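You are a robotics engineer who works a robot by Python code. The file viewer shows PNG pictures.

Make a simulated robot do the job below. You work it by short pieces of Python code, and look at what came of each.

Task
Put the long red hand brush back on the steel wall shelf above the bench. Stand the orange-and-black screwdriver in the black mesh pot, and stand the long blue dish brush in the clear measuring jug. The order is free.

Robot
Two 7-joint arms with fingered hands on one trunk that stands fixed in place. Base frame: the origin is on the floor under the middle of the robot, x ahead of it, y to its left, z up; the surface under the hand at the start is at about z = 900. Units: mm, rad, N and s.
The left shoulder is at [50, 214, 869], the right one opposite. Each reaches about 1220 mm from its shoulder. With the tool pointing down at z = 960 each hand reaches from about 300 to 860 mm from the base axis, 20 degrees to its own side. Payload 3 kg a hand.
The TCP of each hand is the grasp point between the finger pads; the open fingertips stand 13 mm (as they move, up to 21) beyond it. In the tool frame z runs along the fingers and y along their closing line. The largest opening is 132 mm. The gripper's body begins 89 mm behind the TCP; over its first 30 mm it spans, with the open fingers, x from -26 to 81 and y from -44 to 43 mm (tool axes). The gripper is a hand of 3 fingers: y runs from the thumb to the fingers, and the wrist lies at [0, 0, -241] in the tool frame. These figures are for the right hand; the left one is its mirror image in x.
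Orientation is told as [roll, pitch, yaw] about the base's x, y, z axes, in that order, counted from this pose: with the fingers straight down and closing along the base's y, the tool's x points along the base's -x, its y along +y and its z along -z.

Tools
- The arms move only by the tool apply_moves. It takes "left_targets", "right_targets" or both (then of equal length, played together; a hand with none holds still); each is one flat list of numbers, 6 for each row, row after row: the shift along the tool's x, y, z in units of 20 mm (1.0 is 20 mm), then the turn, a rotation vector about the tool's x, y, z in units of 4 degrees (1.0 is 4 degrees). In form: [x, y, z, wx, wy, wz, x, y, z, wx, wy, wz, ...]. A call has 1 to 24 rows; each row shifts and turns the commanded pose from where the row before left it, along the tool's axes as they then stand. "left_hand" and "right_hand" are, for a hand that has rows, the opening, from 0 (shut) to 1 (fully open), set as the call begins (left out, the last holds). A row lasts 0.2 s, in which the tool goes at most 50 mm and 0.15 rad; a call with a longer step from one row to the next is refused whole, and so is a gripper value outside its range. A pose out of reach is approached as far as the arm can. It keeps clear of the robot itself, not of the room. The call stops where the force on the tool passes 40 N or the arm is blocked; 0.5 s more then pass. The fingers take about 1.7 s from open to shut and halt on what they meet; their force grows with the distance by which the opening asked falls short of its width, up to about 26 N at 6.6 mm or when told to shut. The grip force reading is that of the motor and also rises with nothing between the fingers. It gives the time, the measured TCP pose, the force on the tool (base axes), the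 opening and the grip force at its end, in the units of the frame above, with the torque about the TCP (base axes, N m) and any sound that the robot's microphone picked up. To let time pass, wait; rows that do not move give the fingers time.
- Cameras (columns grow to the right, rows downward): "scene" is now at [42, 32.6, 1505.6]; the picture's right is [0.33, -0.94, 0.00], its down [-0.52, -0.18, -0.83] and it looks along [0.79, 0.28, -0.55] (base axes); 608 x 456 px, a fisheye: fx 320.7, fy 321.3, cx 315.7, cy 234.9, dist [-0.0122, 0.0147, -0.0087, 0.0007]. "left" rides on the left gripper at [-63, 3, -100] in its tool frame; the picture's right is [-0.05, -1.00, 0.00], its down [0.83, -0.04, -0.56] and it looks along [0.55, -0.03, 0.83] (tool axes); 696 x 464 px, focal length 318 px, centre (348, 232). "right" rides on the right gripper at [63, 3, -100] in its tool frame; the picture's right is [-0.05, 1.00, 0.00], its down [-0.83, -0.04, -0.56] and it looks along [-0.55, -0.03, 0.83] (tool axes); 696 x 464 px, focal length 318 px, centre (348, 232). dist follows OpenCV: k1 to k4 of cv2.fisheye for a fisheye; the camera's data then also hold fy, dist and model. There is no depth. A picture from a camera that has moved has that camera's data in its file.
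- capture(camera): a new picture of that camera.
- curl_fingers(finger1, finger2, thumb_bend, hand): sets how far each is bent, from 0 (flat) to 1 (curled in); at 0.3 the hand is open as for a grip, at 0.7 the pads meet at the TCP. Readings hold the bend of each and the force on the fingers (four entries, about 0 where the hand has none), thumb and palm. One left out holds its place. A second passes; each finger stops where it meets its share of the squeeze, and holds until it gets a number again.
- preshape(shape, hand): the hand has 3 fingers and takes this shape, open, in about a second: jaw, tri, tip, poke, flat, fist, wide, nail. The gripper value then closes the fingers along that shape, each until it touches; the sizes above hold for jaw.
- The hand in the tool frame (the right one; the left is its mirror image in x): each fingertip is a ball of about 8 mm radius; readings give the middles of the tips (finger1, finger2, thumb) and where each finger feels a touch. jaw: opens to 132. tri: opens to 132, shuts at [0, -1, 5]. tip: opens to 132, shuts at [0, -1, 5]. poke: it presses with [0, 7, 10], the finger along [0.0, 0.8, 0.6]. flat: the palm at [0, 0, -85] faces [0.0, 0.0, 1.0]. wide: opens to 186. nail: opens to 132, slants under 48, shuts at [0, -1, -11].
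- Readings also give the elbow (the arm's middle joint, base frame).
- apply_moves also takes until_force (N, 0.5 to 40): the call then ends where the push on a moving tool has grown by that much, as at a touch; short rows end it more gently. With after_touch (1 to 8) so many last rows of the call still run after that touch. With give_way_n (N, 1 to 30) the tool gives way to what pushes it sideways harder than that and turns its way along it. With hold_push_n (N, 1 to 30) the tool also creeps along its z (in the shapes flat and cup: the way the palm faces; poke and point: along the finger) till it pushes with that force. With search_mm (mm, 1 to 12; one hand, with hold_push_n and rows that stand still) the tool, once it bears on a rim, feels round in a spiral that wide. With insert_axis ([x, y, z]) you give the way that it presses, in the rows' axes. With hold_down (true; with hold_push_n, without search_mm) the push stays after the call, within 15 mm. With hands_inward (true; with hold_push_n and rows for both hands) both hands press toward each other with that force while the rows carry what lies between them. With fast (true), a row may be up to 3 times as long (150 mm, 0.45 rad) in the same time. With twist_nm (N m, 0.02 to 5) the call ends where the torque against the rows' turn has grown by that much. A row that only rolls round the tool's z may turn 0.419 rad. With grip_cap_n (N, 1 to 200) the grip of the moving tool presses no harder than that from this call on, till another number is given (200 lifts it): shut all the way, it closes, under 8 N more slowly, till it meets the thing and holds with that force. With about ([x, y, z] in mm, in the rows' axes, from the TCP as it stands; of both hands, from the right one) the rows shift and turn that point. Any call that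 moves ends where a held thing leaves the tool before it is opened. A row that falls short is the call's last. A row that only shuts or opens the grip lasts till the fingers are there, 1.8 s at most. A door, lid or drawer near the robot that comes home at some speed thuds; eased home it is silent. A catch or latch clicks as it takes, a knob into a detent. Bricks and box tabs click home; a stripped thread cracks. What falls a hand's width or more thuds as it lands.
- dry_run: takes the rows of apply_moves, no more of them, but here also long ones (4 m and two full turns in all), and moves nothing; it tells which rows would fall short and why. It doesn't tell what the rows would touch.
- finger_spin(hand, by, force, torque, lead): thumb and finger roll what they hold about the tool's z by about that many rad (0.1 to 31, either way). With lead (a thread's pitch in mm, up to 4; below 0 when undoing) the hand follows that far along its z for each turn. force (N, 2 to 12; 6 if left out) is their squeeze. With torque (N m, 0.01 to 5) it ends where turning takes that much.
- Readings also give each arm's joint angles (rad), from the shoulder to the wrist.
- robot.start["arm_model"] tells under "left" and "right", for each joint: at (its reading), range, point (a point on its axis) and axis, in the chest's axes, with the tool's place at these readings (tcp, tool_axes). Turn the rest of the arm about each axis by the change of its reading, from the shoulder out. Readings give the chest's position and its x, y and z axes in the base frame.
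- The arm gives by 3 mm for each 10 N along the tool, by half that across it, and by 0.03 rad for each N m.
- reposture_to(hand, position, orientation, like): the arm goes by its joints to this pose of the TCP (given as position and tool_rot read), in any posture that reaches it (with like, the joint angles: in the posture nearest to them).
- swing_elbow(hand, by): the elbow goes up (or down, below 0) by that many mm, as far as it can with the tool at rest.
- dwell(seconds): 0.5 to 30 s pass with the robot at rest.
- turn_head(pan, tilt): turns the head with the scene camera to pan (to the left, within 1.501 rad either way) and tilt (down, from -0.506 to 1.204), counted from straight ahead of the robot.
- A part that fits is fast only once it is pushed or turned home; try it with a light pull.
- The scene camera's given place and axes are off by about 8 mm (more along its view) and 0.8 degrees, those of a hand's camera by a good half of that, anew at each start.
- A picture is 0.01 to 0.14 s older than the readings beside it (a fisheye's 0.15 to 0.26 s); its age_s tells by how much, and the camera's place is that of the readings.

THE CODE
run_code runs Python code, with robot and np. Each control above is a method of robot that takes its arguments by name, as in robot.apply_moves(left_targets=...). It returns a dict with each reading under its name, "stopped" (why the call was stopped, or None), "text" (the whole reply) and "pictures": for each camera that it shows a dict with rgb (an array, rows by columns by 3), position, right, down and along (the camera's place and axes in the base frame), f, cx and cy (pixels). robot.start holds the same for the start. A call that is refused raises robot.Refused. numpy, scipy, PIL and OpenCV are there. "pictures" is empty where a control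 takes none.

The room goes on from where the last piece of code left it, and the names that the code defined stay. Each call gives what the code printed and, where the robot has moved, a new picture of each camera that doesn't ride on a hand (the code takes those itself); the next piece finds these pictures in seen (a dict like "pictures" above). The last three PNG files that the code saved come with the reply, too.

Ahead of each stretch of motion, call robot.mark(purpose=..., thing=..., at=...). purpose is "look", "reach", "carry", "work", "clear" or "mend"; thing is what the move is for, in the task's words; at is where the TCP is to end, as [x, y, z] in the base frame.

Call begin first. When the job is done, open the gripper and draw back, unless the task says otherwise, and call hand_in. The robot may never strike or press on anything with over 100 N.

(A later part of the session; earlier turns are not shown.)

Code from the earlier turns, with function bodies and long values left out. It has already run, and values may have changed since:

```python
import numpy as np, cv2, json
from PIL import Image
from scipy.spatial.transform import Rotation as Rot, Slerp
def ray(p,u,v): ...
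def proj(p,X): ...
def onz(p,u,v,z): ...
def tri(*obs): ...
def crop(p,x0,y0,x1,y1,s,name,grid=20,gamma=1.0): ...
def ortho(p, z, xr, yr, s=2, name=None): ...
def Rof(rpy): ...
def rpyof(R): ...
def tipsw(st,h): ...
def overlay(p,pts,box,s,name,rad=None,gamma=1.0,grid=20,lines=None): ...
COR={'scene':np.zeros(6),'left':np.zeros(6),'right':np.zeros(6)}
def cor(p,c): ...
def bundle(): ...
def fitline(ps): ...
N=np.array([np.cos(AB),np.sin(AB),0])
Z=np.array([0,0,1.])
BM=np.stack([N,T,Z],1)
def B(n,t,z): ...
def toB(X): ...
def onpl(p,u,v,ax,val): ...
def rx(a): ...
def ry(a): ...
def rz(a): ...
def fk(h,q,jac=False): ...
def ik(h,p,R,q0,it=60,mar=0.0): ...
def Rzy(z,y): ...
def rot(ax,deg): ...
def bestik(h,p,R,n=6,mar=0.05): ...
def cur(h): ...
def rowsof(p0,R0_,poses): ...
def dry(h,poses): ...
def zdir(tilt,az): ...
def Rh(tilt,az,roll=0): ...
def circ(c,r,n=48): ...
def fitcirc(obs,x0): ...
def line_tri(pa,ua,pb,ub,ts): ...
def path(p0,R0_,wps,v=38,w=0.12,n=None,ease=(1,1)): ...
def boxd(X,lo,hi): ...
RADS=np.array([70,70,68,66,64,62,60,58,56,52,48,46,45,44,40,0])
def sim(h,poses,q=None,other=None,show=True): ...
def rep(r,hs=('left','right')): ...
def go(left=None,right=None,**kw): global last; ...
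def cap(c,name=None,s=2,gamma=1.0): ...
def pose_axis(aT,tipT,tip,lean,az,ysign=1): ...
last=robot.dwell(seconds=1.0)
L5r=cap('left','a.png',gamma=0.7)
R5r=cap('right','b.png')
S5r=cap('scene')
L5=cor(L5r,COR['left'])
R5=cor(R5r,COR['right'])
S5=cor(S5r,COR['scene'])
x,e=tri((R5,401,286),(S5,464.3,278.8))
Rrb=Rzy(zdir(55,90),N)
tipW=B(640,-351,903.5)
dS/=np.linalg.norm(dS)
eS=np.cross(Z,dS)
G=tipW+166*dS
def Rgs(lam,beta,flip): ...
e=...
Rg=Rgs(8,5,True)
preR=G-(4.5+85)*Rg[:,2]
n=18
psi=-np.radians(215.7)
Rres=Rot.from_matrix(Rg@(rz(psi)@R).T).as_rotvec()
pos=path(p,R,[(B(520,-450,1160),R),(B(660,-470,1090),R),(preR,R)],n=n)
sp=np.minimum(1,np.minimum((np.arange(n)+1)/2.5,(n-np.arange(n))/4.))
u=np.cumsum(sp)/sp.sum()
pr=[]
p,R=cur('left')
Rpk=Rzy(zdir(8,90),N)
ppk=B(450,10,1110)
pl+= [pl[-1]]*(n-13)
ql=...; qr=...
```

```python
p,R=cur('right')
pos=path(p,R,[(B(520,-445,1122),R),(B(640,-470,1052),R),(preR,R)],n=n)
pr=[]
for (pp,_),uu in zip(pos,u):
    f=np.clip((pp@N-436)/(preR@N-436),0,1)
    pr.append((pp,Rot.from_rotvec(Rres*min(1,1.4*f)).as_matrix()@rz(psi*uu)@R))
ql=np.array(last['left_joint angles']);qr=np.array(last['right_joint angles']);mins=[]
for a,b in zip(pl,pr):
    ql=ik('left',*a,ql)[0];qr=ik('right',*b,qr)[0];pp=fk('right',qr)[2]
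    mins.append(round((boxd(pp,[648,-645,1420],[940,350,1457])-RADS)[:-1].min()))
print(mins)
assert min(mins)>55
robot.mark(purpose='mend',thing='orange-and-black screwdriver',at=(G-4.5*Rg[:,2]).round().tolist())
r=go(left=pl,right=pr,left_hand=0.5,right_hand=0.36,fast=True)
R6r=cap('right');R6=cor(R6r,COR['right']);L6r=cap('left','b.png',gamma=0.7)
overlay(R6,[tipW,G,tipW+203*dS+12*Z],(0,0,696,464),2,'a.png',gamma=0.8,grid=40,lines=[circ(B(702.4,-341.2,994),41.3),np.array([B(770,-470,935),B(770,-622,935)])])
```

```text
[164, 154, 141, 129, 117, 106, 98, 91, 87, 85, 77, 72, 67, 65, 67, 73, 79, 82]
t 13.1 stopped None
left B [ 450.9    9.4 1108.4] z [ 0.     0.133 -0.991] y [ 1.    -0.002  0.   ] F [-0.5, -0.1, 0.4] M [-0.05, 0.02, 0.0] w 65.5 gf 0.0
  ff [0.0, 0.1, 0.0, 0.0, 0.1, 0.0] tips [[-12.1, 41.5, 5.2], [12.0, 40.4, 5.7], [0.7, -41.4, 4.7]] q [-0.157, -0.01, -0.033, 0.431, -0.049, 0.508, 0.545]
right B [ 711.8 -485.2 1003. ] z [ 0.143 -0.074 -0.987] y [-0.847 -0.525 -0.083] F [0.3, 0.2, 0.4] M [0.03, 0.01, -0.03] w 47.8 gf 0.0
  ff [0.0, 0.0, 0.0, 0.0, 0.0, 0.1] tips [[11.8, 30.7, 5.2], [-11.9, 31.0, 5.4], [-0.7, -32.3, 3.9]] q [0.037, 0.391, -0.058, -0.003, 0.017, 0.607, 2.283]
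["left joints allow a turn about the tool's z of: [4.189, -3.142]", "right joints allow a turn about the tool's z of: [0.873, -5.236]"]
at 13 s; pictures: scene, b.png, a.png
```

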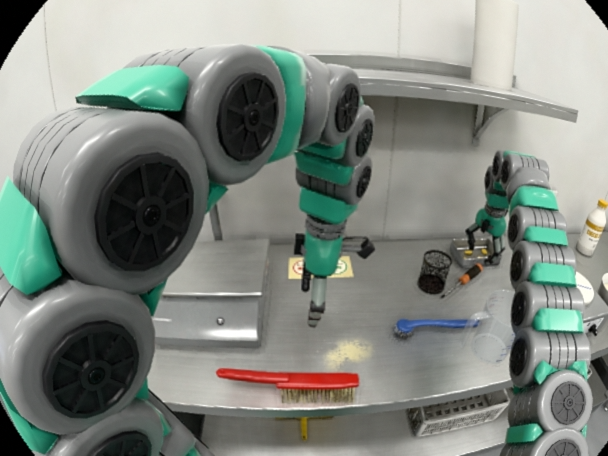

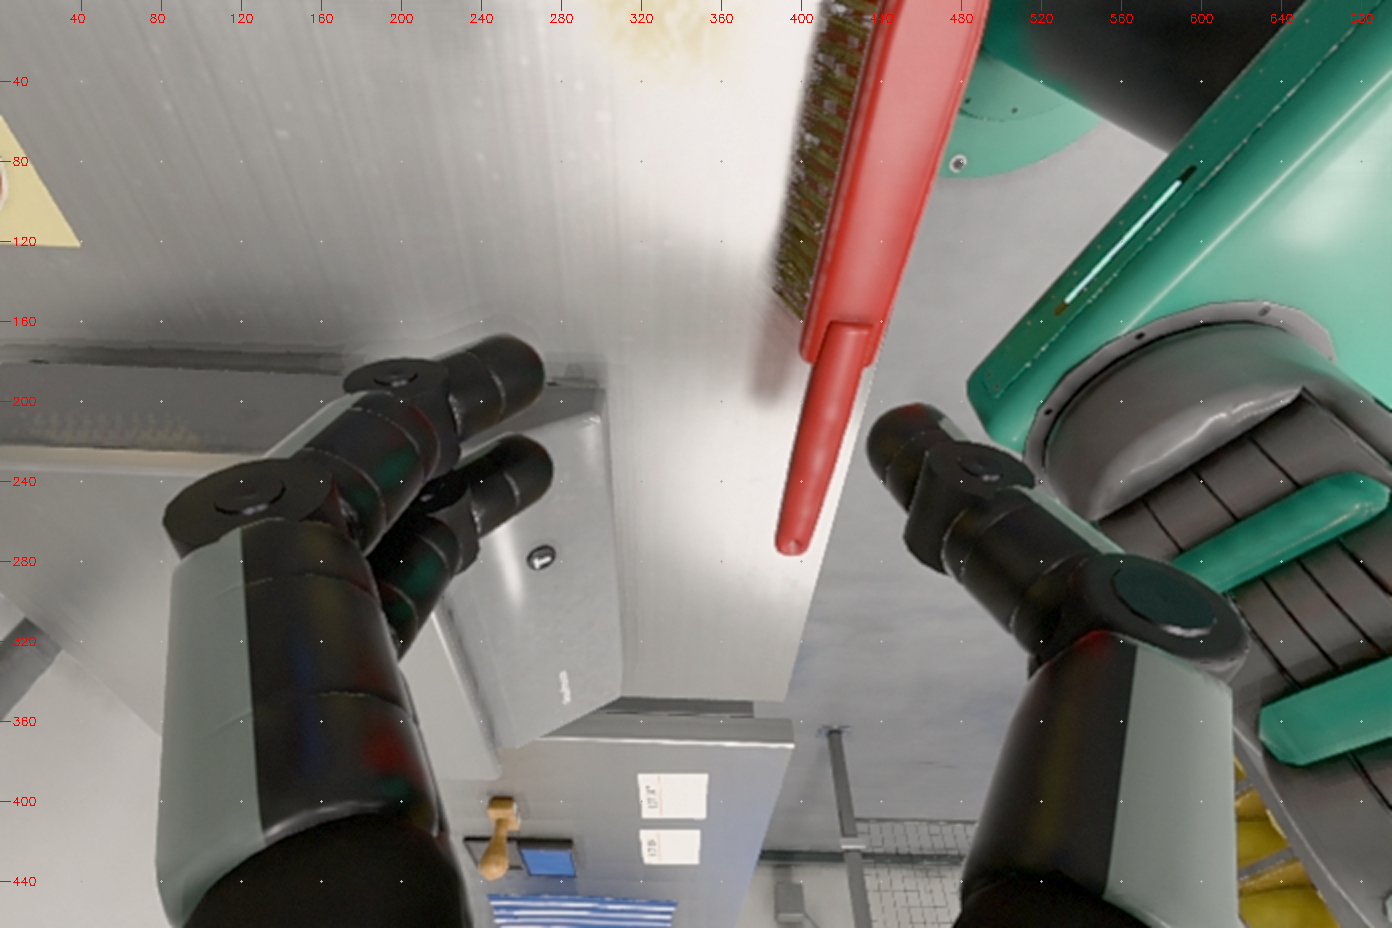

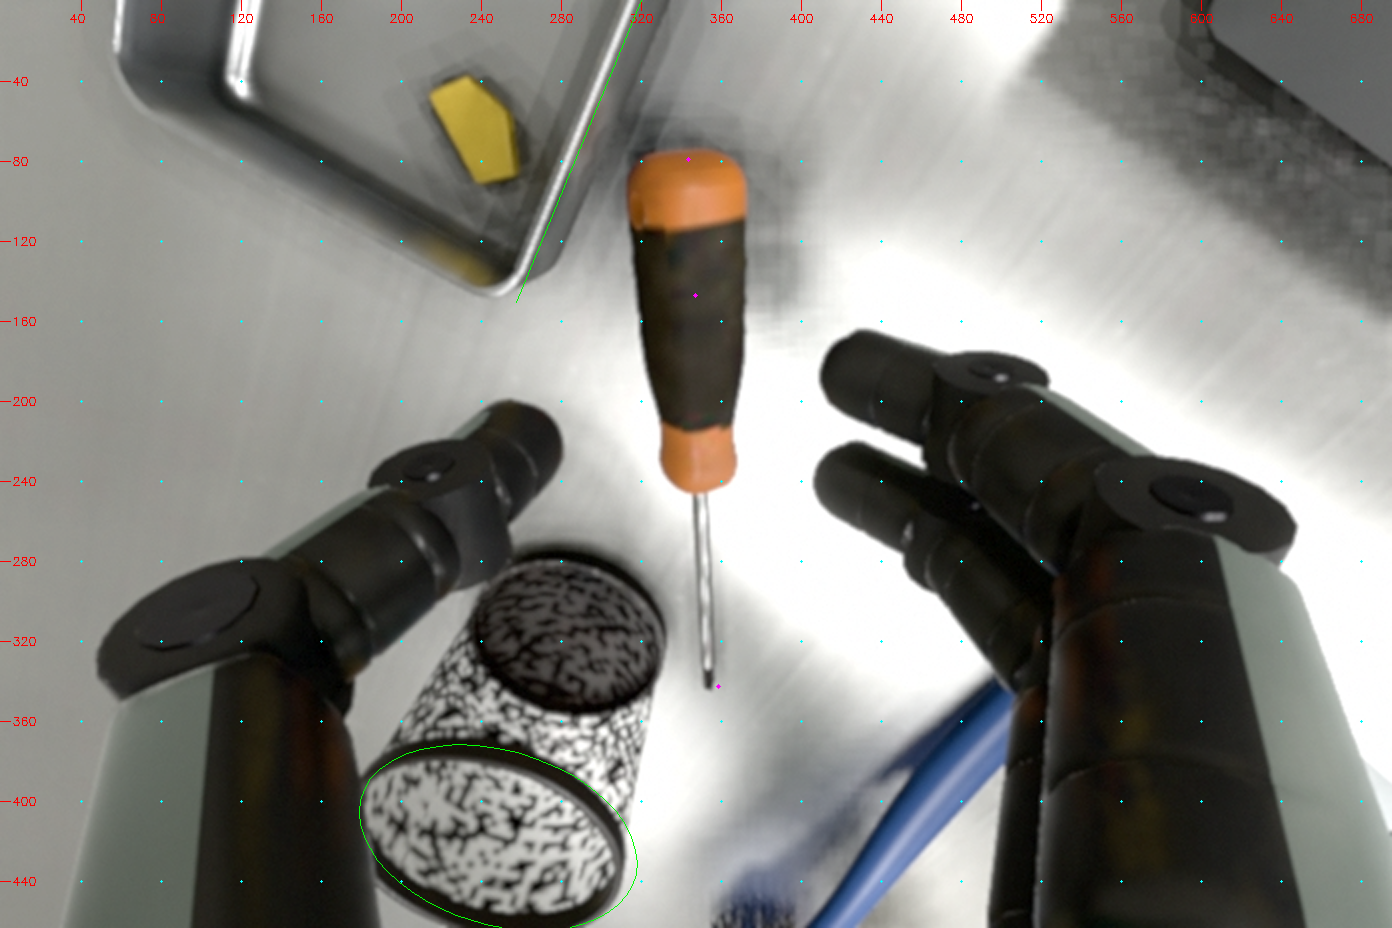

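```python
def sc(X_): 
    d=X_-tipW;return np.array([d@dS,d@eS,X_[2]]).round(1).tolist()
for nm,u,v,z in [('tip',353.7,344,903.5),('butt',343,74,918),('l',313,95,916),('r',372.5,95,916),('l',316,120,915),('r',371.5,120,915),('l',319,155,914),('r',371.5,155,914),('l',323,185,913),('r',370,185,913),('l',330,213,912),('r',366,213,912),('l',330,230,911),('r',368,230,911),('front',349,246,912),('traybase',279,130,900),('traybase',330,20,900),('trayrim',261,137,938),('trayrim',250,147,938),('trayrim',320,0,938)]:
    print(nm,sc(onz(R6,u,v,z)))
x,e=tri((R6,250,147),(R5,406,332));print(sc(x),e)
print(sc(cur('right')[0]))
crop(R6,290,60,400,260,6,'a.png',gamma=0.6)
```

```text
tip [-1.9, 4.4, 903.5]
butt [205.3, -0.2, 918.0]
l [195.7, 17.6, 916.0]
r [194.1, -15.8, 916.0]
l [182.2, 17.3, 915.0]
r [180.9, -14.9, 915.0]
l [161.8, 17.6, 914.0]
r [160.7, -14.5, 914.0]
l [142.4, 17.0, 913.0]
r [141.7, -13.1, 913.0]
l [122.6, 14.1, 912.0]
r [122.3, -10.0, 912.0]
l [109.6, 15.3, 911.0]
r [109.4, -10.9, 911.0]
front [97.6, 2.6, 912.0]
traybase [175.7, 45.0, 900.0]
traybase [232.8, 7.4, 900.0]
trayrim [177.2, 43.4, 938.0]
trayrim [172.2, 50.4, 938.0]
trayrim [234.8, 6.2, 938.0]
[172.3, 50.1, 936.4] [1.0, 1.0]
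[151.9, -9.8, 1003.0]
at 13 s; pictures: a.png
```

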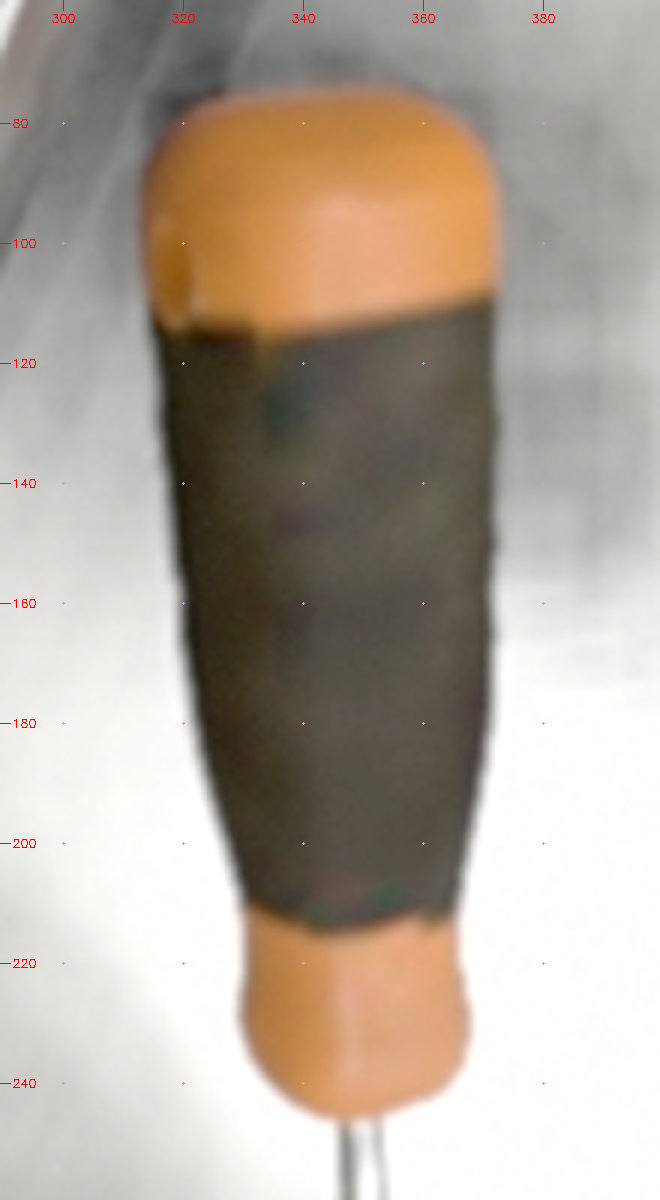

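```python
dS2=rot(Z,-1.0)@dS;dS,eS_old=dS2,eS;tipW=tipW-1.9*dS+4.4*eS_old;eS=np.cross(Z,dS)
print([sc(onz(R6,u,v,z)) for u,v,z in [(353.7,344,903.5),(319,155,914),(371.5,155,914),(313,95,916),(372.5,95,916)]])
G=tipW+161*dS;G[2]=910
Rg=Rgs(10,0.5,True)
g=G-4.7*Rg[:,2]
pr=path(*cur('right'),[(g-8*Rg[:,2],Rg)],v=25)
print(dry('right',pr+[(g+4*Rg[:,2],Rg)]))
robot.mark(purpose='mend',thing='orange-and-black screwdriver',at=g.round().tolist())
r=go(right=pr)
r=go(right=[(g+k*Rg[:,2],Rg) for k in (-5,-2.5,0,2,3.5)],until_force=2.5)
R7r=cap('right','a.png',gamma=0.8)
```

```text
[[-0.0, -0.0, 903.5], [163.4, 16.1, 914.0], [162.9, -16.1, 914.0], [197.3, 16.6, 916.0], [196.3, -16.8, 916.0]]
every row is in reach
right fingertips at the last pose, as now bent (base frame): [[850.0, -204.0, 907.0], [831.0, -190.0, 903.0], [878.0, -146.0, 907.0]]
t 14.6 stopped None
right B [ 726.8 -483.8  922.6] z [ 0.099 -0.139 -0.985] y [-0.859 -0.512 -0.014] F [1.0, -0.1, -0.2] M [0.0, 0.01, -0.01] w 47.8 gf 0.0
  ff [0.0, 0.0, 0.0, 0.0, 0.1, 0.0] tips [[11.8, 30.7, 5.2], [-11.9, 31.0, 5.4], [-0.7, -32.3, 3.9]] q [0.024, 0.407, -0.079, 0.035, -0.054, 0.548, 2.335]
["right joints allow a turn about the tool's z of: [0.698, -5.411]"]
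t 15.9 stopped stopped in row 4 (right hand): the force on the tool changed by as much as was asked; the commanded pose now lies on the row's line, as far along as the tool got
right B [ 725.  -484.7  917.9] z [ 0.097 -0.149 -0.984] y [-0.858 -0.514 -0.007] F [0.6, 0.7, 1.0] M [-0.05, 0.01, -0.07] w 47.8 gf 0.1
  ff [0.1, 1.4, 0.0, 0.0, 0.1, 0.0] tips [[11.8, 30.7, 5.2], [-12.4, 31.8, 5.2], [-0.7, -32.3, 3.9]] q [0.024, 0.403, -0.082, 0.045, -0.061, 0.538, 2.339]
['right_touch: [-, [-16.1, 32.3, 14.0], -]', "right joints allow a turn about the tool's z of: [0.698, -5.411]", "stopped in row 4 (right hand): the force on the tool changed by as much as was asked; the commanded pose now lies on the row's line, as far along as the tool got"]
at 16 s; pictures: scene, a.png
```

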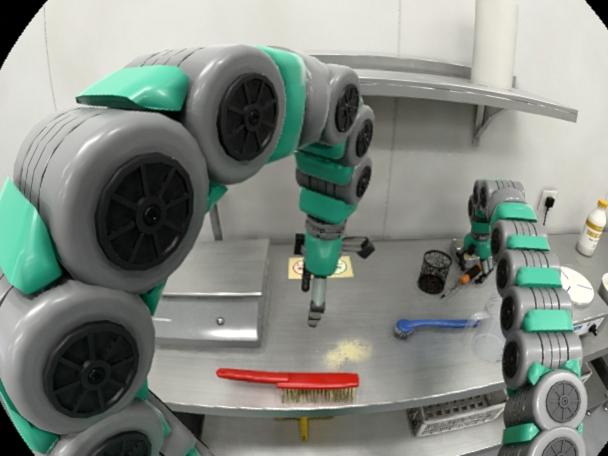

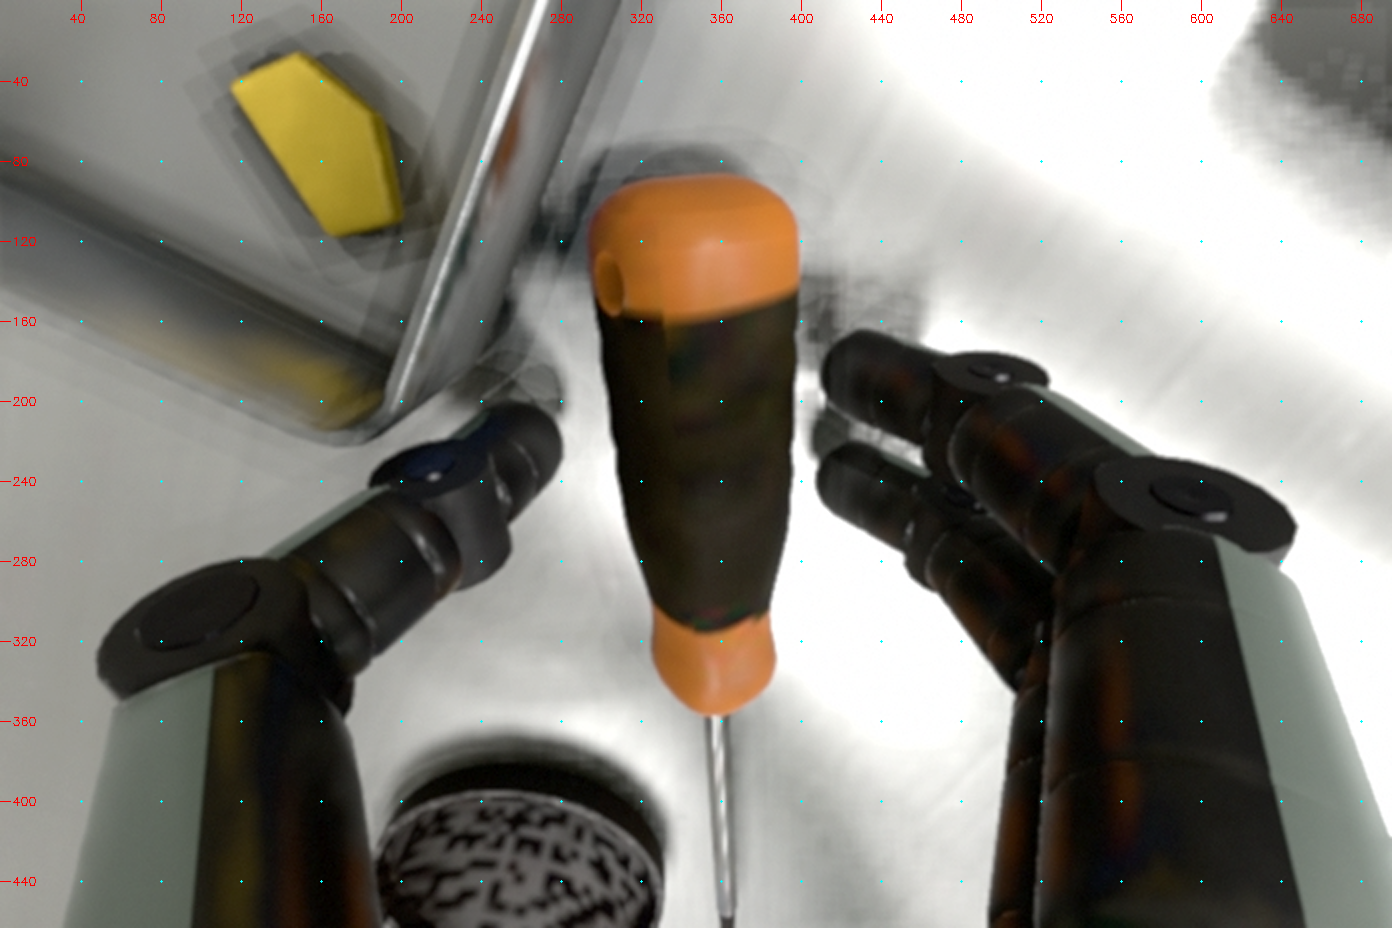

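```python
p,R=cur('right')
r=go(right=[(p+0.5*Z,R)]*3,right_hand=0.0,grip_cap_n=14)
R8r=cap('right')
p,R=cur('right')
r=go(right=path(p,R,[(p+18*Z-3*dS,R)],n=5))
R9r=cap('right')
def side(ps,box,s,name,gamma=0.7):
    x0,y0,x1,y1=box
    im=np.concatenate([p_['rgb'][y0:y1,x0:x1] for p_ in ps],1);im=(255*(im/255.)**gamma).astype(np.uint8)
    im=cv2.resize(im,None,fx=s,fy=s,interpolation=cv2.INTER_CUBIC)
    for y in range((y0//40+1)*40,y1,40): cv2.line(im,(0,int((y-y0+.5)*s)),(im.shape[1],int((y-y0+.5)*s)),(0,255,255),1);cv2.putText(im,str(y),(2,int((y-y0)*s)-2),0,0.4,(255,0,0),1)
    Image.fromarray(im).save(name)
side([R7r,R8r,R9r],(230,60,480,464),2,'a.png')
```

```text
t 17.6 stopped None
right B [ 725.1 -484.6  917.7] z [ 0.099 -0.148 -0.984] y [-0.858 -0.513 -0.009] F [0.3, 0.2, 1.1] M [0.02, -0.01, -0.02] w 27.2 gf 14.0
  ff [5.8, 6.2, 0.1, 0.0, 12.8, 0.0] tips [[12.4, 22.3, 5.7], [-12.4, 20.8, 4.8], [0.5, -21.6, 3.6]] q [0.024, 0.401, -0.08, 0.047, -0.059, 0.536, 2.339]
['right_touch: [[12.8, 16.5, 2.6], [-10.9, 16.2, 2.1], [-0.3, -14.7, 2.5]]', "right joints allow a turn about the tool's z of: [0.698, -5.411]"]
t 18.9 stopped None
right B [ 723.4 -483.   935.7] z [ 0.101 -0.148 -0.984] y [-0.858 -0.513 -0.011] F [-0.5, 0.2, -0.9] M [-0.02, -0.02, 0.0] w 27.0 gf 14.4
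  ff [5.8, 6.6, 0.1, 0.0, 12.8, 0.0] tips [[12.4, 22.3, 5.7], [-12.4, 20.8, 4.8], [0.5, -21.6, 3.6]] q [0.019, 0.401, -0.079, 0.033, -0.063, 0.555, 2.335]
['right_touch: [[12.6, 16.1, 2.2], [-11.0, 15.7, 2.9], [0.2, -15.1, 2.1]]', "right joints allow a turn about the tool's z of: [0.873, -5.411]"]
at 19 s; pictures: scene, a.png
```

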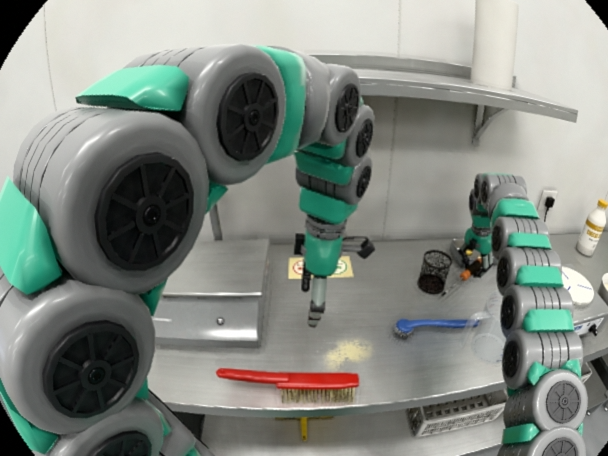

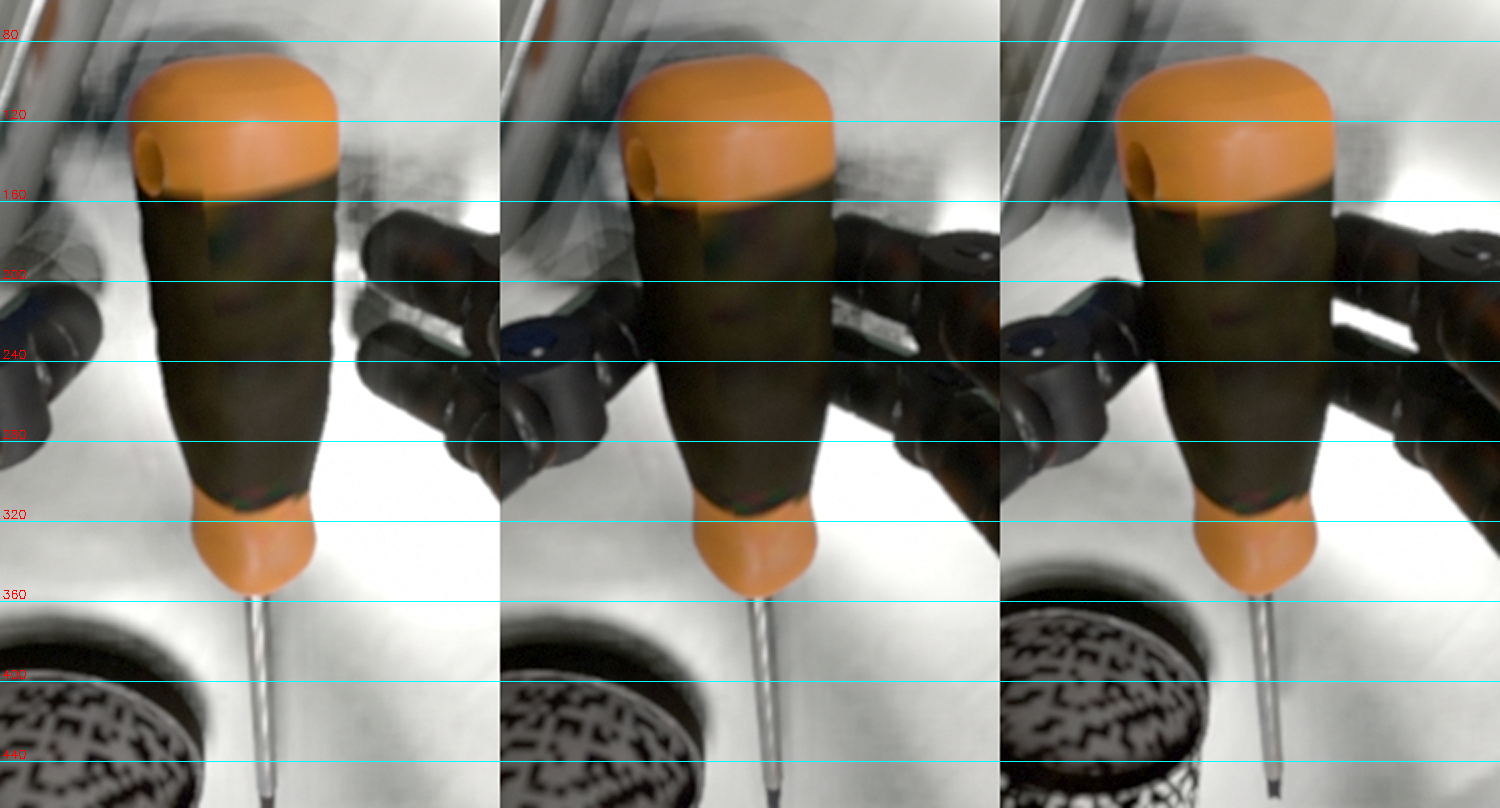

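```python
last=robot.dwell(seconds=1.5);rep(last,['right'])
R10r=cap('right')
side([R8r,R9r,R10r],(230,60,480,464),2,'a.png')
```

```text
t 20.4 stopped None
right B [ 723.1 -482.9  935.7] z [ 0.1   -0.149 -0.984] y [-0.858 -0.514 -0.009] F [-0.3, 0.3, -0.9] M [0.0, -0.07, 0.03] w 27.0 gf 14.1
  ff [5.7, 6.8, 0.0, 0.1, 12.8, 0.0] tips [[12.4, 22.3, 5.7], [-12.4, 20.8, 4.8], [0.5, -21.6, 3.6]] q [0.019, 0.401, -0.079, 0.033, -0.063, 0.555, 2.335]
['right_touch: [[12.5, 15.8, 2.4], [-11.4, 15.9, 2.6], [0.1, -15.0, 1.9]]']
at 20 s; pictures: scene, a.png
```

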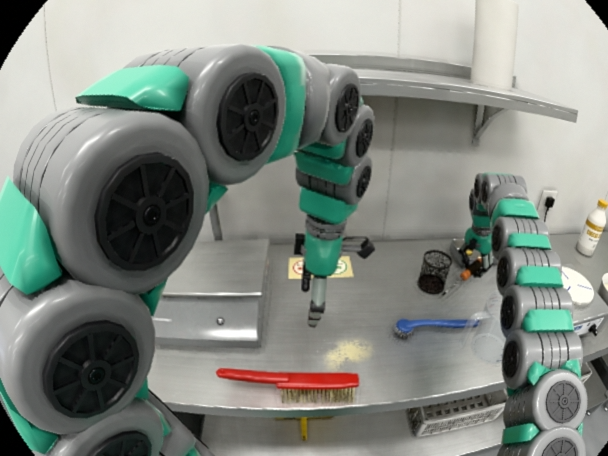

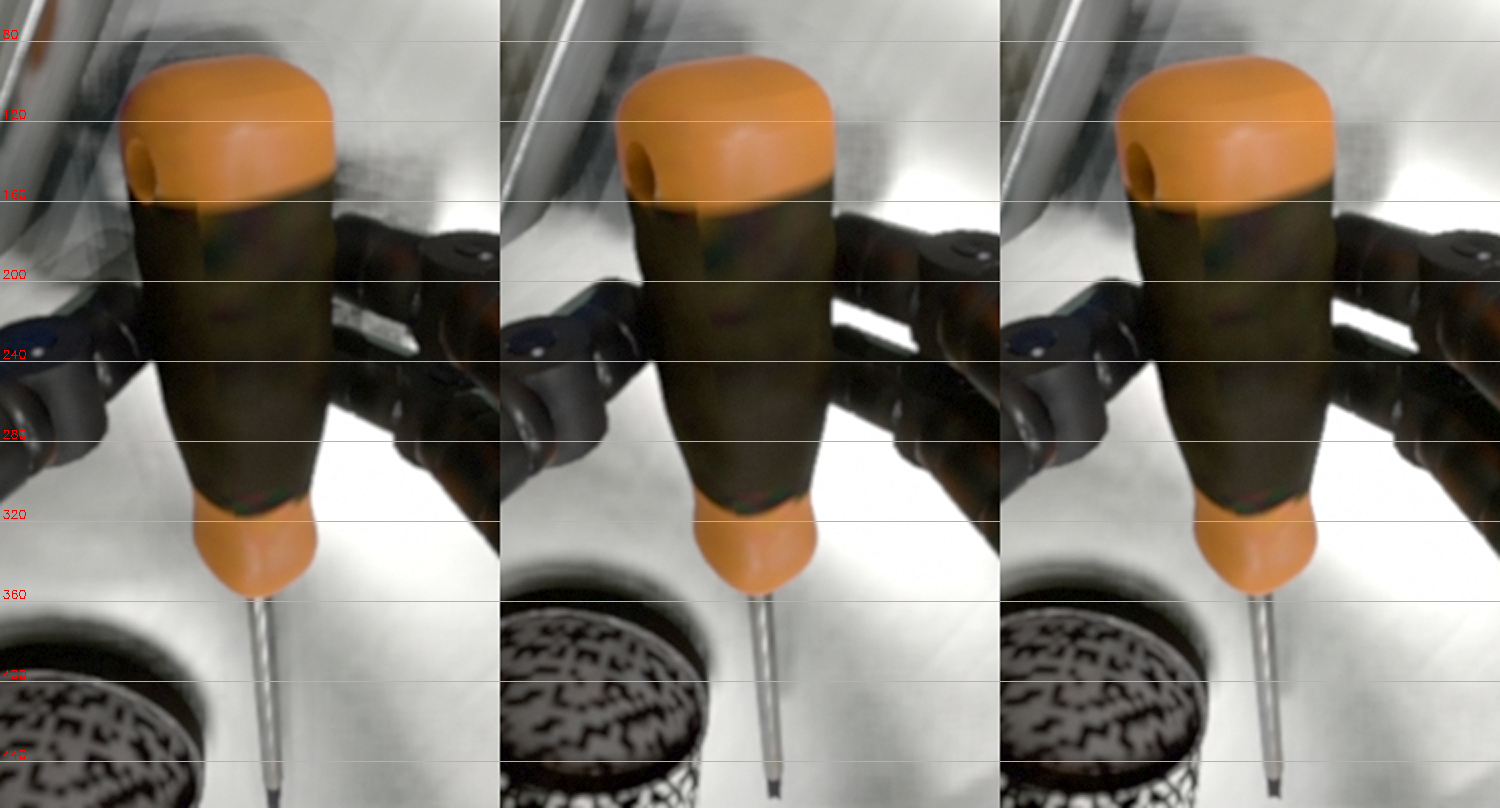

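```python
R10=cor(R10r,COR['right'])
def on_sphere(pc,u,v,c,r):
    o,d=ray(pc,u,v);b=(c-o)@d;return o+d*(b+np.sqrt(r*r-((c-o)@(c-o)-b*b)))
p,R=cur('right');gripT=np.array([0,0,3.0])
tw=on_sphere(R10,367.3,459.5,p+R@gripT,160);tipT=R.T@(tw-p);print(tipT,toB(tw))
aT=(tipT-gripT)/np.linalg.norm(tipT-gripT);buttT=tipT-204*aT
POT=B(702.4,-341.2,0);AZ=-30;h=rot(Z,AZ)@N
pa,Ra=pose_axis(aT,tipT,POT-4*h+Z*1018,17,AZ,-1)
pe,Re=pose_axis(aT,tipT,POT-4*h+Z*904,17,AZ,-1)
print(toB(pa),(Ra[:,2]@BM).round(2),(Ra[:,0]@BM).round(2))
sl=Slerp([0,1],Rot.from_matrix([R,Ra]))
def bytip(tip,f):
    Rr=sl(f).as_matrix();return (tip-Rr@tipT,Rr)
wp=[bytip(B(636,-352,965),0.06),bytip(B(638,-350,1015),0.3),bytip(B(670,-346,1030),0.68),(pa,Ra)]
pr=path(p,R,wp,v=30,w=0.11)
q=sim('right',pr+[(pe,Re)])
for pp,RR in pr: print(toB(pp+RR@tipT),toB(pp+RR@buttT))
print(dry('right',pr+[(pe,Re)]))
```

```text
[-159.26553995    3.58520045  -11.88738135] [ 638.6 -348.4  918.8]
[ 736.9 -361.1 1171.6] [ 0.85 -0.49 -0.2 ] [ 0.16 -0.12  0.98]
0 [723.0, -483.0, 946.0] [0.02, 0.4, -0.08, 0.03, -0.06, 0.56, 2.33] err 0 0.0 shelf 123 11 arm 257
1 [723.0, -483.0, 967.0] [0.02, 0.39, -0.08, 0.03, -0.07, 0.56, 2.32] err 0 0.0 shelf 110 11 arm 253
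2 [723.0, -483.0, 996.0] [0.03, 0.37, -0.09, 0.04, -0.07, 0.55, 2.31] err 0 0.0 shelf 92 12 arm 246
3 [723.0, -480.0, 1024.0] [0.03, 0.34, -0.1, 0.07, -0.08, 0.52, 2.31] err 0 0.0 shelf 72 12 arm 234
4 [725.0, -473.0, 1052.0] [0.03, 0.31, -0.12, 0.11, -0.08, 0.48, 2.31] err 0 0.0 shelf 59 12 arm 215
5 [726.0, -465.0, 1078.0] [0.03, 0.27, -0.14, 0.15, -0.09, 0.43, 2.32] err 0 0.0 shelf 56 12 arm 197
6 [729.0, -456.0, 1100.0] [0.03, 0.24, -0.16, 0.19, -0.1, 0.38, 2.33] err 0 0.0 shelf 62 12 arm 182
7 [732.0, -446.0, 1119.0] [0.03, 0.22, -0.18, 0.22, -0.1, 0.33, 2.34] err 0 0.0 shelf 72 12 arm 168
8 [736.0, -436.0, 1135.0] [0.03, 0.19, -0.21, 0.25, -0.11, 0.28, 2.37] err 0 0.0 shelf 81 13 arm 150
9 [740.0, -424.0, 1148.0] [0.04, 0.17, -0.25, 0.28, -0.12, 0.23, 2.41] err 0 0.0 shelf 91 13 arm 132
10 [741.0, -413.0, 1157.0] [0.05, 0.15, -0.3, 0.31, -0.12, 0.18, 2.47] err 0 0.0 shelf 106 13 arm 115
11 [741.0, -400.0, 1163.0] [0.07, 0.13, -0.36, 0.33, -0.12, 0.13, 2.54] err 0 0.0 shelf 125 13 arm 99
12 [740.0, -387.0, 1168.0] [0.1, 0.11, -0.44, 0.35, -0.09, 0.08, 2.62] err 0 0.0 shelf 145 13 arm 86
13 [739.0, -374.0, 1170.0] [0.14, 0.09, -0.52, 0.37, -0.05, 0.04, 2.71] err 0 0.0 shelf 165 13 arm 80
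14 [738.0, -366.0, 1172.0] [0.16, 0.08, -0.59, 0.37, -0.0, 0.02, 2.78] err 0 0.0 shelf 176 14 arm 77
15 [737.0, -361.0, 1172.0] [0.17, 0.07, -0.62, 0.38, 0.02, 0.01, 2.81] err 0 0.0 shelf 181 14 arm 76
16 [737.0, -361.0, 1058.0] [0.13, 0.11, -0.63, 0.4, -0.15, -0.02, 3.0] err 16 7.4 shelf 247 13 arm 85
[ 638.1 -348.9  928.2] [ 746.7 -520.5  947.5]
[ 637.2 -350.1  945.7] [ 746.9 -520.4  969.7]
[ 635.9 -352.2  967.2] [ 747.3 -519.9 1000.2]
[ 635.1 -352.7  985.5] [ 748.5 -515.9 1031.4]
[ 635.3 -351.5 1000.4] [ 750.3 -508.1 1062.8]
[ 637.1 -350.2 1012.2] [ 752.2 -497.9 1093. ]
[ 640.8 -349.6 1019.8] [ 754.5 -487.1 1118.6]
[ 647.1 -348.7 1025.8] [ 757.9 -474.9 1141.6]
[ 654.9 -347.7 1029.9] [ 761.1 -461.6 1161.7]
[ 663.1 -346.8 1031.5] [ 763.1 -447.5 1178. ]
[ 670.4 -346.  1029.8] [ 762.8 -432.8 1189.6]
[ 677.5 -344.9 1026.7] [ 760.9 -417.3 1198.2]
[ 685.1 -343.4 1024. ] [ 758.3 -400.8 1205.5]
[ 692.1 -341.5 1021.3] [ 755.  -385.2 1210.4]
[ 696.7 -340.  1019.2] [ 752.2 -374.5 1212.5]
[ 698.9 -339.2 1018. ] [ 750.6 -369.  1213.1]
right hand would fall short: row 17 (row 17: joint 3, 7 at its end (1 is at the shoulder); short by 97.0 mm and 0.017 rad; another posture of the arm reaches the last pose)
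right fingertips at the last pose, as now bent (base frame): [[823.0, -76.0, 1068.0], [818.0, -73.0, 1044.0], [825.0, -32.0, 1057.0]]
at 20 s; pictures: scene
```

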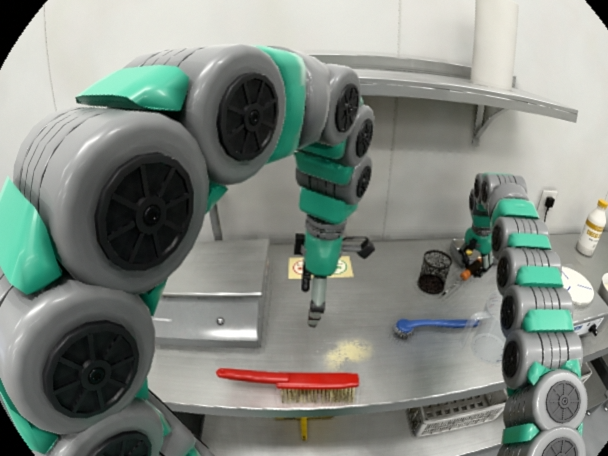

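```python
p,R=cur('right')
for AZ in (-14,-9,-4):
    h=rot(Z,AZ)@N
    pa,Ra=pose_axis(aT,tipT,POT-4*h+Z*1018,18,AZ,-1)
    pe,Re=pose_axis(aT,tipT,POT-4*h+Z*904,18,AZ,-1)
    sl=Slerp([0,1],Rot.from_matrix([R,Ra]))
    wp=[bytip(B(636,-355,965),0.06),bytip(B(632,-365,1015),0.3),bytip(B(665,-358,1032),0.68),(pa,Ra)]
    pr=path(p,R,wp,v=30,w=0.11);p2=path(pa,Ra,[(pe,Re)],n=4)
    print(AZ,len(pr));q=sim('right',pr[:-6],show=False);q=sim('right',pr[-6:]+p2,q)
    print(dry('right',pr+p2))
```

```text
-14 17
0 [746.0, -409.0, 1159.0] [-0.04, 0.14, -0.16, 0.35, -0.01, 0.09, 2.06] err 0 0.0 shelf 119 13 arm 165
1 [746.0, -395.0, 1164.0] [-0.06, 0.13, -0.17, 0.39, -0.02, 0.03, 2.05] err 0 0.0 shelf 138 13 arm 159
2 [746.0, -380.0, 1168.0] [-0.07, 0.12, -0.19, 0.41, -0.02, -0.03, 2.05] err 0 0.0 shelf 156 14 arm 153
3 [745.0, -366.0, 1170.0] [-0.08, 0.11, -0.21, 0.44, -0.01, -0.08, 2.05] err 0 0.0 shelf 169 14 arm 147
4 [744.0, -356.0, 1171.0] [-0.09, 0.11, -0.23, 0.45, 0.0, -0.11, 2.06] err 0 0.0 shelf 178 14 arm 144
5 [744.0, -352.0, 1171.0] [-0.09, 0.11, -0.24, 0.46, 0.01, -0.13, 2.06] err 0 0.0 shelf 183 14 arm 142
6 [744.0, -352.0, 1150.0] [-0.09, 0.12, -0.26, 0.47, 0.04, -0.15, 2.07] err 0 0.0 shelf 203 14 arm 138
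7 [744.0, -352.0, 1108.0] [-0.09, 0.13, -0.3, 0.49, 0.1, -0.18, 2.08] err 0 0.0 shelf 243 14 arm 128
8 [744.0, -352.0, 1074.0] [-0.09, 0.15, -0.32, 0.5, 0.16, -0.21, 2.08] err 0 0.0 shelf 276 14 arm 120
9 [744.0, -352.0, 1057.0] [-0.09, 0.16, -0.33, 0.5, 0.18, -0.22, 2.08] err 0 0.0 shelf 292 14 arm 118
every row is in reach
right fingertips at the last pose, as now bent (base frame): [[831.0, -62.0, 1067.0], [826.0, -61.0, 1043.0], [822.0, -19.0, 1056.0]]
-9 17
0 [749.0, -405.0, 1160.0] [-0.09, 0.14, -0.1, 0.36, 0.01, 0.08, 1.92] err 0 0.0 shelf 122 13 arm 182
1 [749.0, -391.0, 1164.0] [-0.12, 0.13, -0.09, 0.39, -0.01, 0.02, 1.88] err 0 0.0 shelf 140 13 arm 181
2 [748.0, -376.0, 1168.0] [-0.14, 0.12, -0.08, 0.42, -0.04, -0.04, 1.84] err 0 0.0 shelf 157 14 arm 182
3 [747.0, -362.0, 1170.0] [-0.16, 0.12, -0.07, 0.45, -0.07, -0.09, 1.82] err 0 0.0 shelf 170 14 arm 183
4 [745.0, -353.0, 1171.0] [-0.17, 0.12, -0.07, 0.46, -0.09, -0.13, 1.81] err 0 0.0 shelf 179 14 arm 183
5 [744.0, -348.0, 1171.0] [-0.17, 0.12, -0.07, 0.47, -0.1, -0.15, 1.8] err 0 0.0 shelf 184 14 arm 184
6 [744.0, -348.0, 1150.0] [-0.17, 0.12, -0.08, 0.48, -0.08, -0.17, 1.8] err 0 0.0 shelf 203 14 arm 182
7 [744.0, -348.0, 1108.0] [-0.16, 0.14, -0.1, 0.5, -0.05, -0.21, 1.81] err 0 0.0 shelf 243 14 arm 180
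8 [744.0, -348.0, 1074.0] [-0.16, 0.15, -0.11, 0.51, -0.02, -0.24, 1.8] err 0 0.0 shelf 276 14 arm 172
9 [744.0, -348.0, 1057.0] [-0.16, 0.16, -0.11, 0.51, -0.01, -0.25, 1.8] err 0 0.0 shelf 292 10 arm 169
every row is in reach
right fingertips at the last pose, as now bent (base frame): [[833.0, -58.0, 1066.0], [827.0, -57.0, 1043.0], [819.0, -16.0, 1056.0]]
-4 17
0 [751.0, -400.0, 1160.0] [-0.14, 0.15, -0.03, 0.36, 0.03, 0.07, 1.76] err 0 0.0 shelf 124 13 arm 201
1 [751.0, -387.0, 1164.0] [-0.18, 0.13, 0.01, 0.4, -0.0, 0.01, 1.69] err 0 0.0 shelf 142 13 arm 205
2 [750.0, -372.0, 1168.0] [-0.22, 0.13, 0.05, 0.42, -0.06, -0.04, 1.62] err 0 0.0 shelf 158 14 arm 209
3 [748.0, -358.0, 1170.0] [-0.25, 0.12, 0.09, 0.44, -0.13, -0.09, 1.57] err 0 0.0 shelf 170 14 arm 215
4 [746.0, -349.0, 1171.0] [-0.26, 0.12, 0.11, 0.46, -0.19, -0.12, 1.55] err 0 0.0 shelf 179 14 arm 220
5 [745.0, -344.0, 1171.0] [-0.26, 0.12, 0.12, 0.47, -0.22, -0.14, 1.54] err 0 0.0 shelf 184 14 arm 222
6 [745.0, -344.0, 1150.0] [-0.25, 0.12, 0.12, 0.48, -0.22, -0.16, 1.53] err 0 0.0 shelf 204 14 arm 226
7 [745.0, -344.0, 1108.0] [-0.24, 0.14, 0.12, 0.49, -0.22, -0.2, 1.53] err 0 0.0 shelf 244 14 arm 233
8 [745.0, -344.0, 1074.0] [-0.23, 0.16, 0.11, 0.51, -0.22, -0.23, 1.52] err 0 0.0 shelf 277 14 arm 238
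9 [745.0, -344.0, 1057.0] [-0.23, 0.16, 0.11, 0.51, -0.22, -0.24, 1.52] err 0 0.0 shelf 293 14 arm 240
every row is in reach
right fingertips at the last pose, as now bent (base frame): [[833.0, -53.0, 1067.0], [828.0, -53.0, 1043.0], [816.0, -13.0, 1056.0]]
at 20 s; pictures: scene
```

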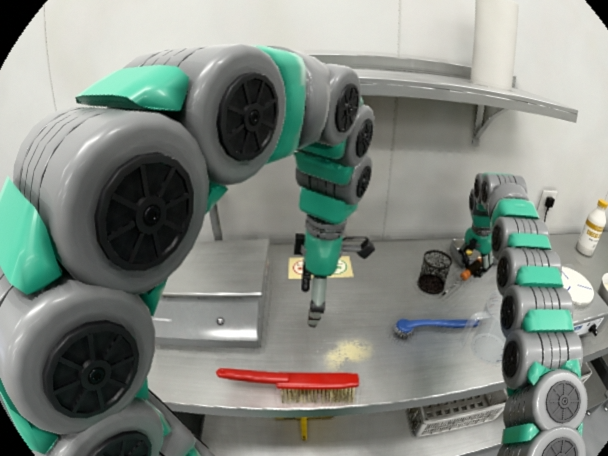

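```python
AZ=-9;h=rot(Z,AZ)@N
pa,Ra=pose_axis(aT,tipT,POT-4*h+Z*1018,18,AZ,-1)
pe,Re=pose_axis(aT,tipT,POT-4*h+Z*904,18,AZ,-1)
sl=Slerp([0,1],Rot.from_matrix([R,Ra]))
wp=[bytip(B(634,-355,965),0.06),bytip(B(628,-365,1015),0.3),bytip(B(662,-358,1032),0.68),(pa,Ra)]
pr=path(p,R,wp,v=28,w=0.10)
def shelfclear(h,poses):
    q=np.array(last[h+'_joint angles']);o=[]
    for b in poses:
        q=ik(h,*b,q)[0];pp=fk(h,q)[2];pp2=np.concatenate([pp[:-1],(pp[:-2]+pp[1:-1])/2]);rr=np.concatenate([RADS[:-1],RADS[:-2]])
        o.append(round((boxd(pp2,[648,-645,1420],[940,350,1457])-rr).min()))
    return o
c=shelfclear('right',pr);print(len(pr),c);assert min(c)>45
robot.mark(purpose='carry',thing='orange-and-black screwdriver',at=pe.round().tolist())
r=go(right=pr)
R11r=cap('right');R11=cor(R11r,COR['right']);S11r=cap('scene');S11=cor(S11r,COR['scene'])
p,R=cur('right')
cs=[circ(POT+Z*994,41.3),circ(POT+Z*904,40.5)]
overlay(R11,[p+R@tipT,p+R@buttT,POT+Z*904,POT+Z*995],(0,0,696,464),2,'a.png',gamma=0.8,grid=40,lines=cs)
overlay(S11,[p+R@tipT,p+R@buttT,POT+Z*904,POT+Z*995],(360,160,560,330),5,'b.png',gamma=0.8,grid=20,lines=cs)
```

```text
18 [123, 109, 91, 75, 65, 64, 71, 76, 83, 90, 98, 112, 128, 142, 157, 171, 179, 184]
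t 24.4 stopped None
right B [ 743.8 -347.9 1170.8] z [ 0.962 -0.151 -0.226] y [-0.16  -0.987 -0.024] F [-0.1, -0.4, -2.1] M [0.01, -0.03, 0.01] w 27.0 gf 13.9
  ff [5.7, 5.9, 0.1, 0.0, 11.9, 0.0] tips [[12.4, 21.0, 4.6], [-12.4, 20.8, 4.8], [-0.4, -19.7, 2.9]] q [-0.173, 0.115, -0.061, 0.468, -0.11, -0.143, 1.803]
['right_touch: [[12.2, 15.7, 2.6], [-11.0, 15.7, 2.1], [-0.1, -15.0, 1.5]]', "right joints allow a turn about the tool's z of: [2.967, -6.109]"]
at 24 s; pictures: scene, a.png, b.png
```

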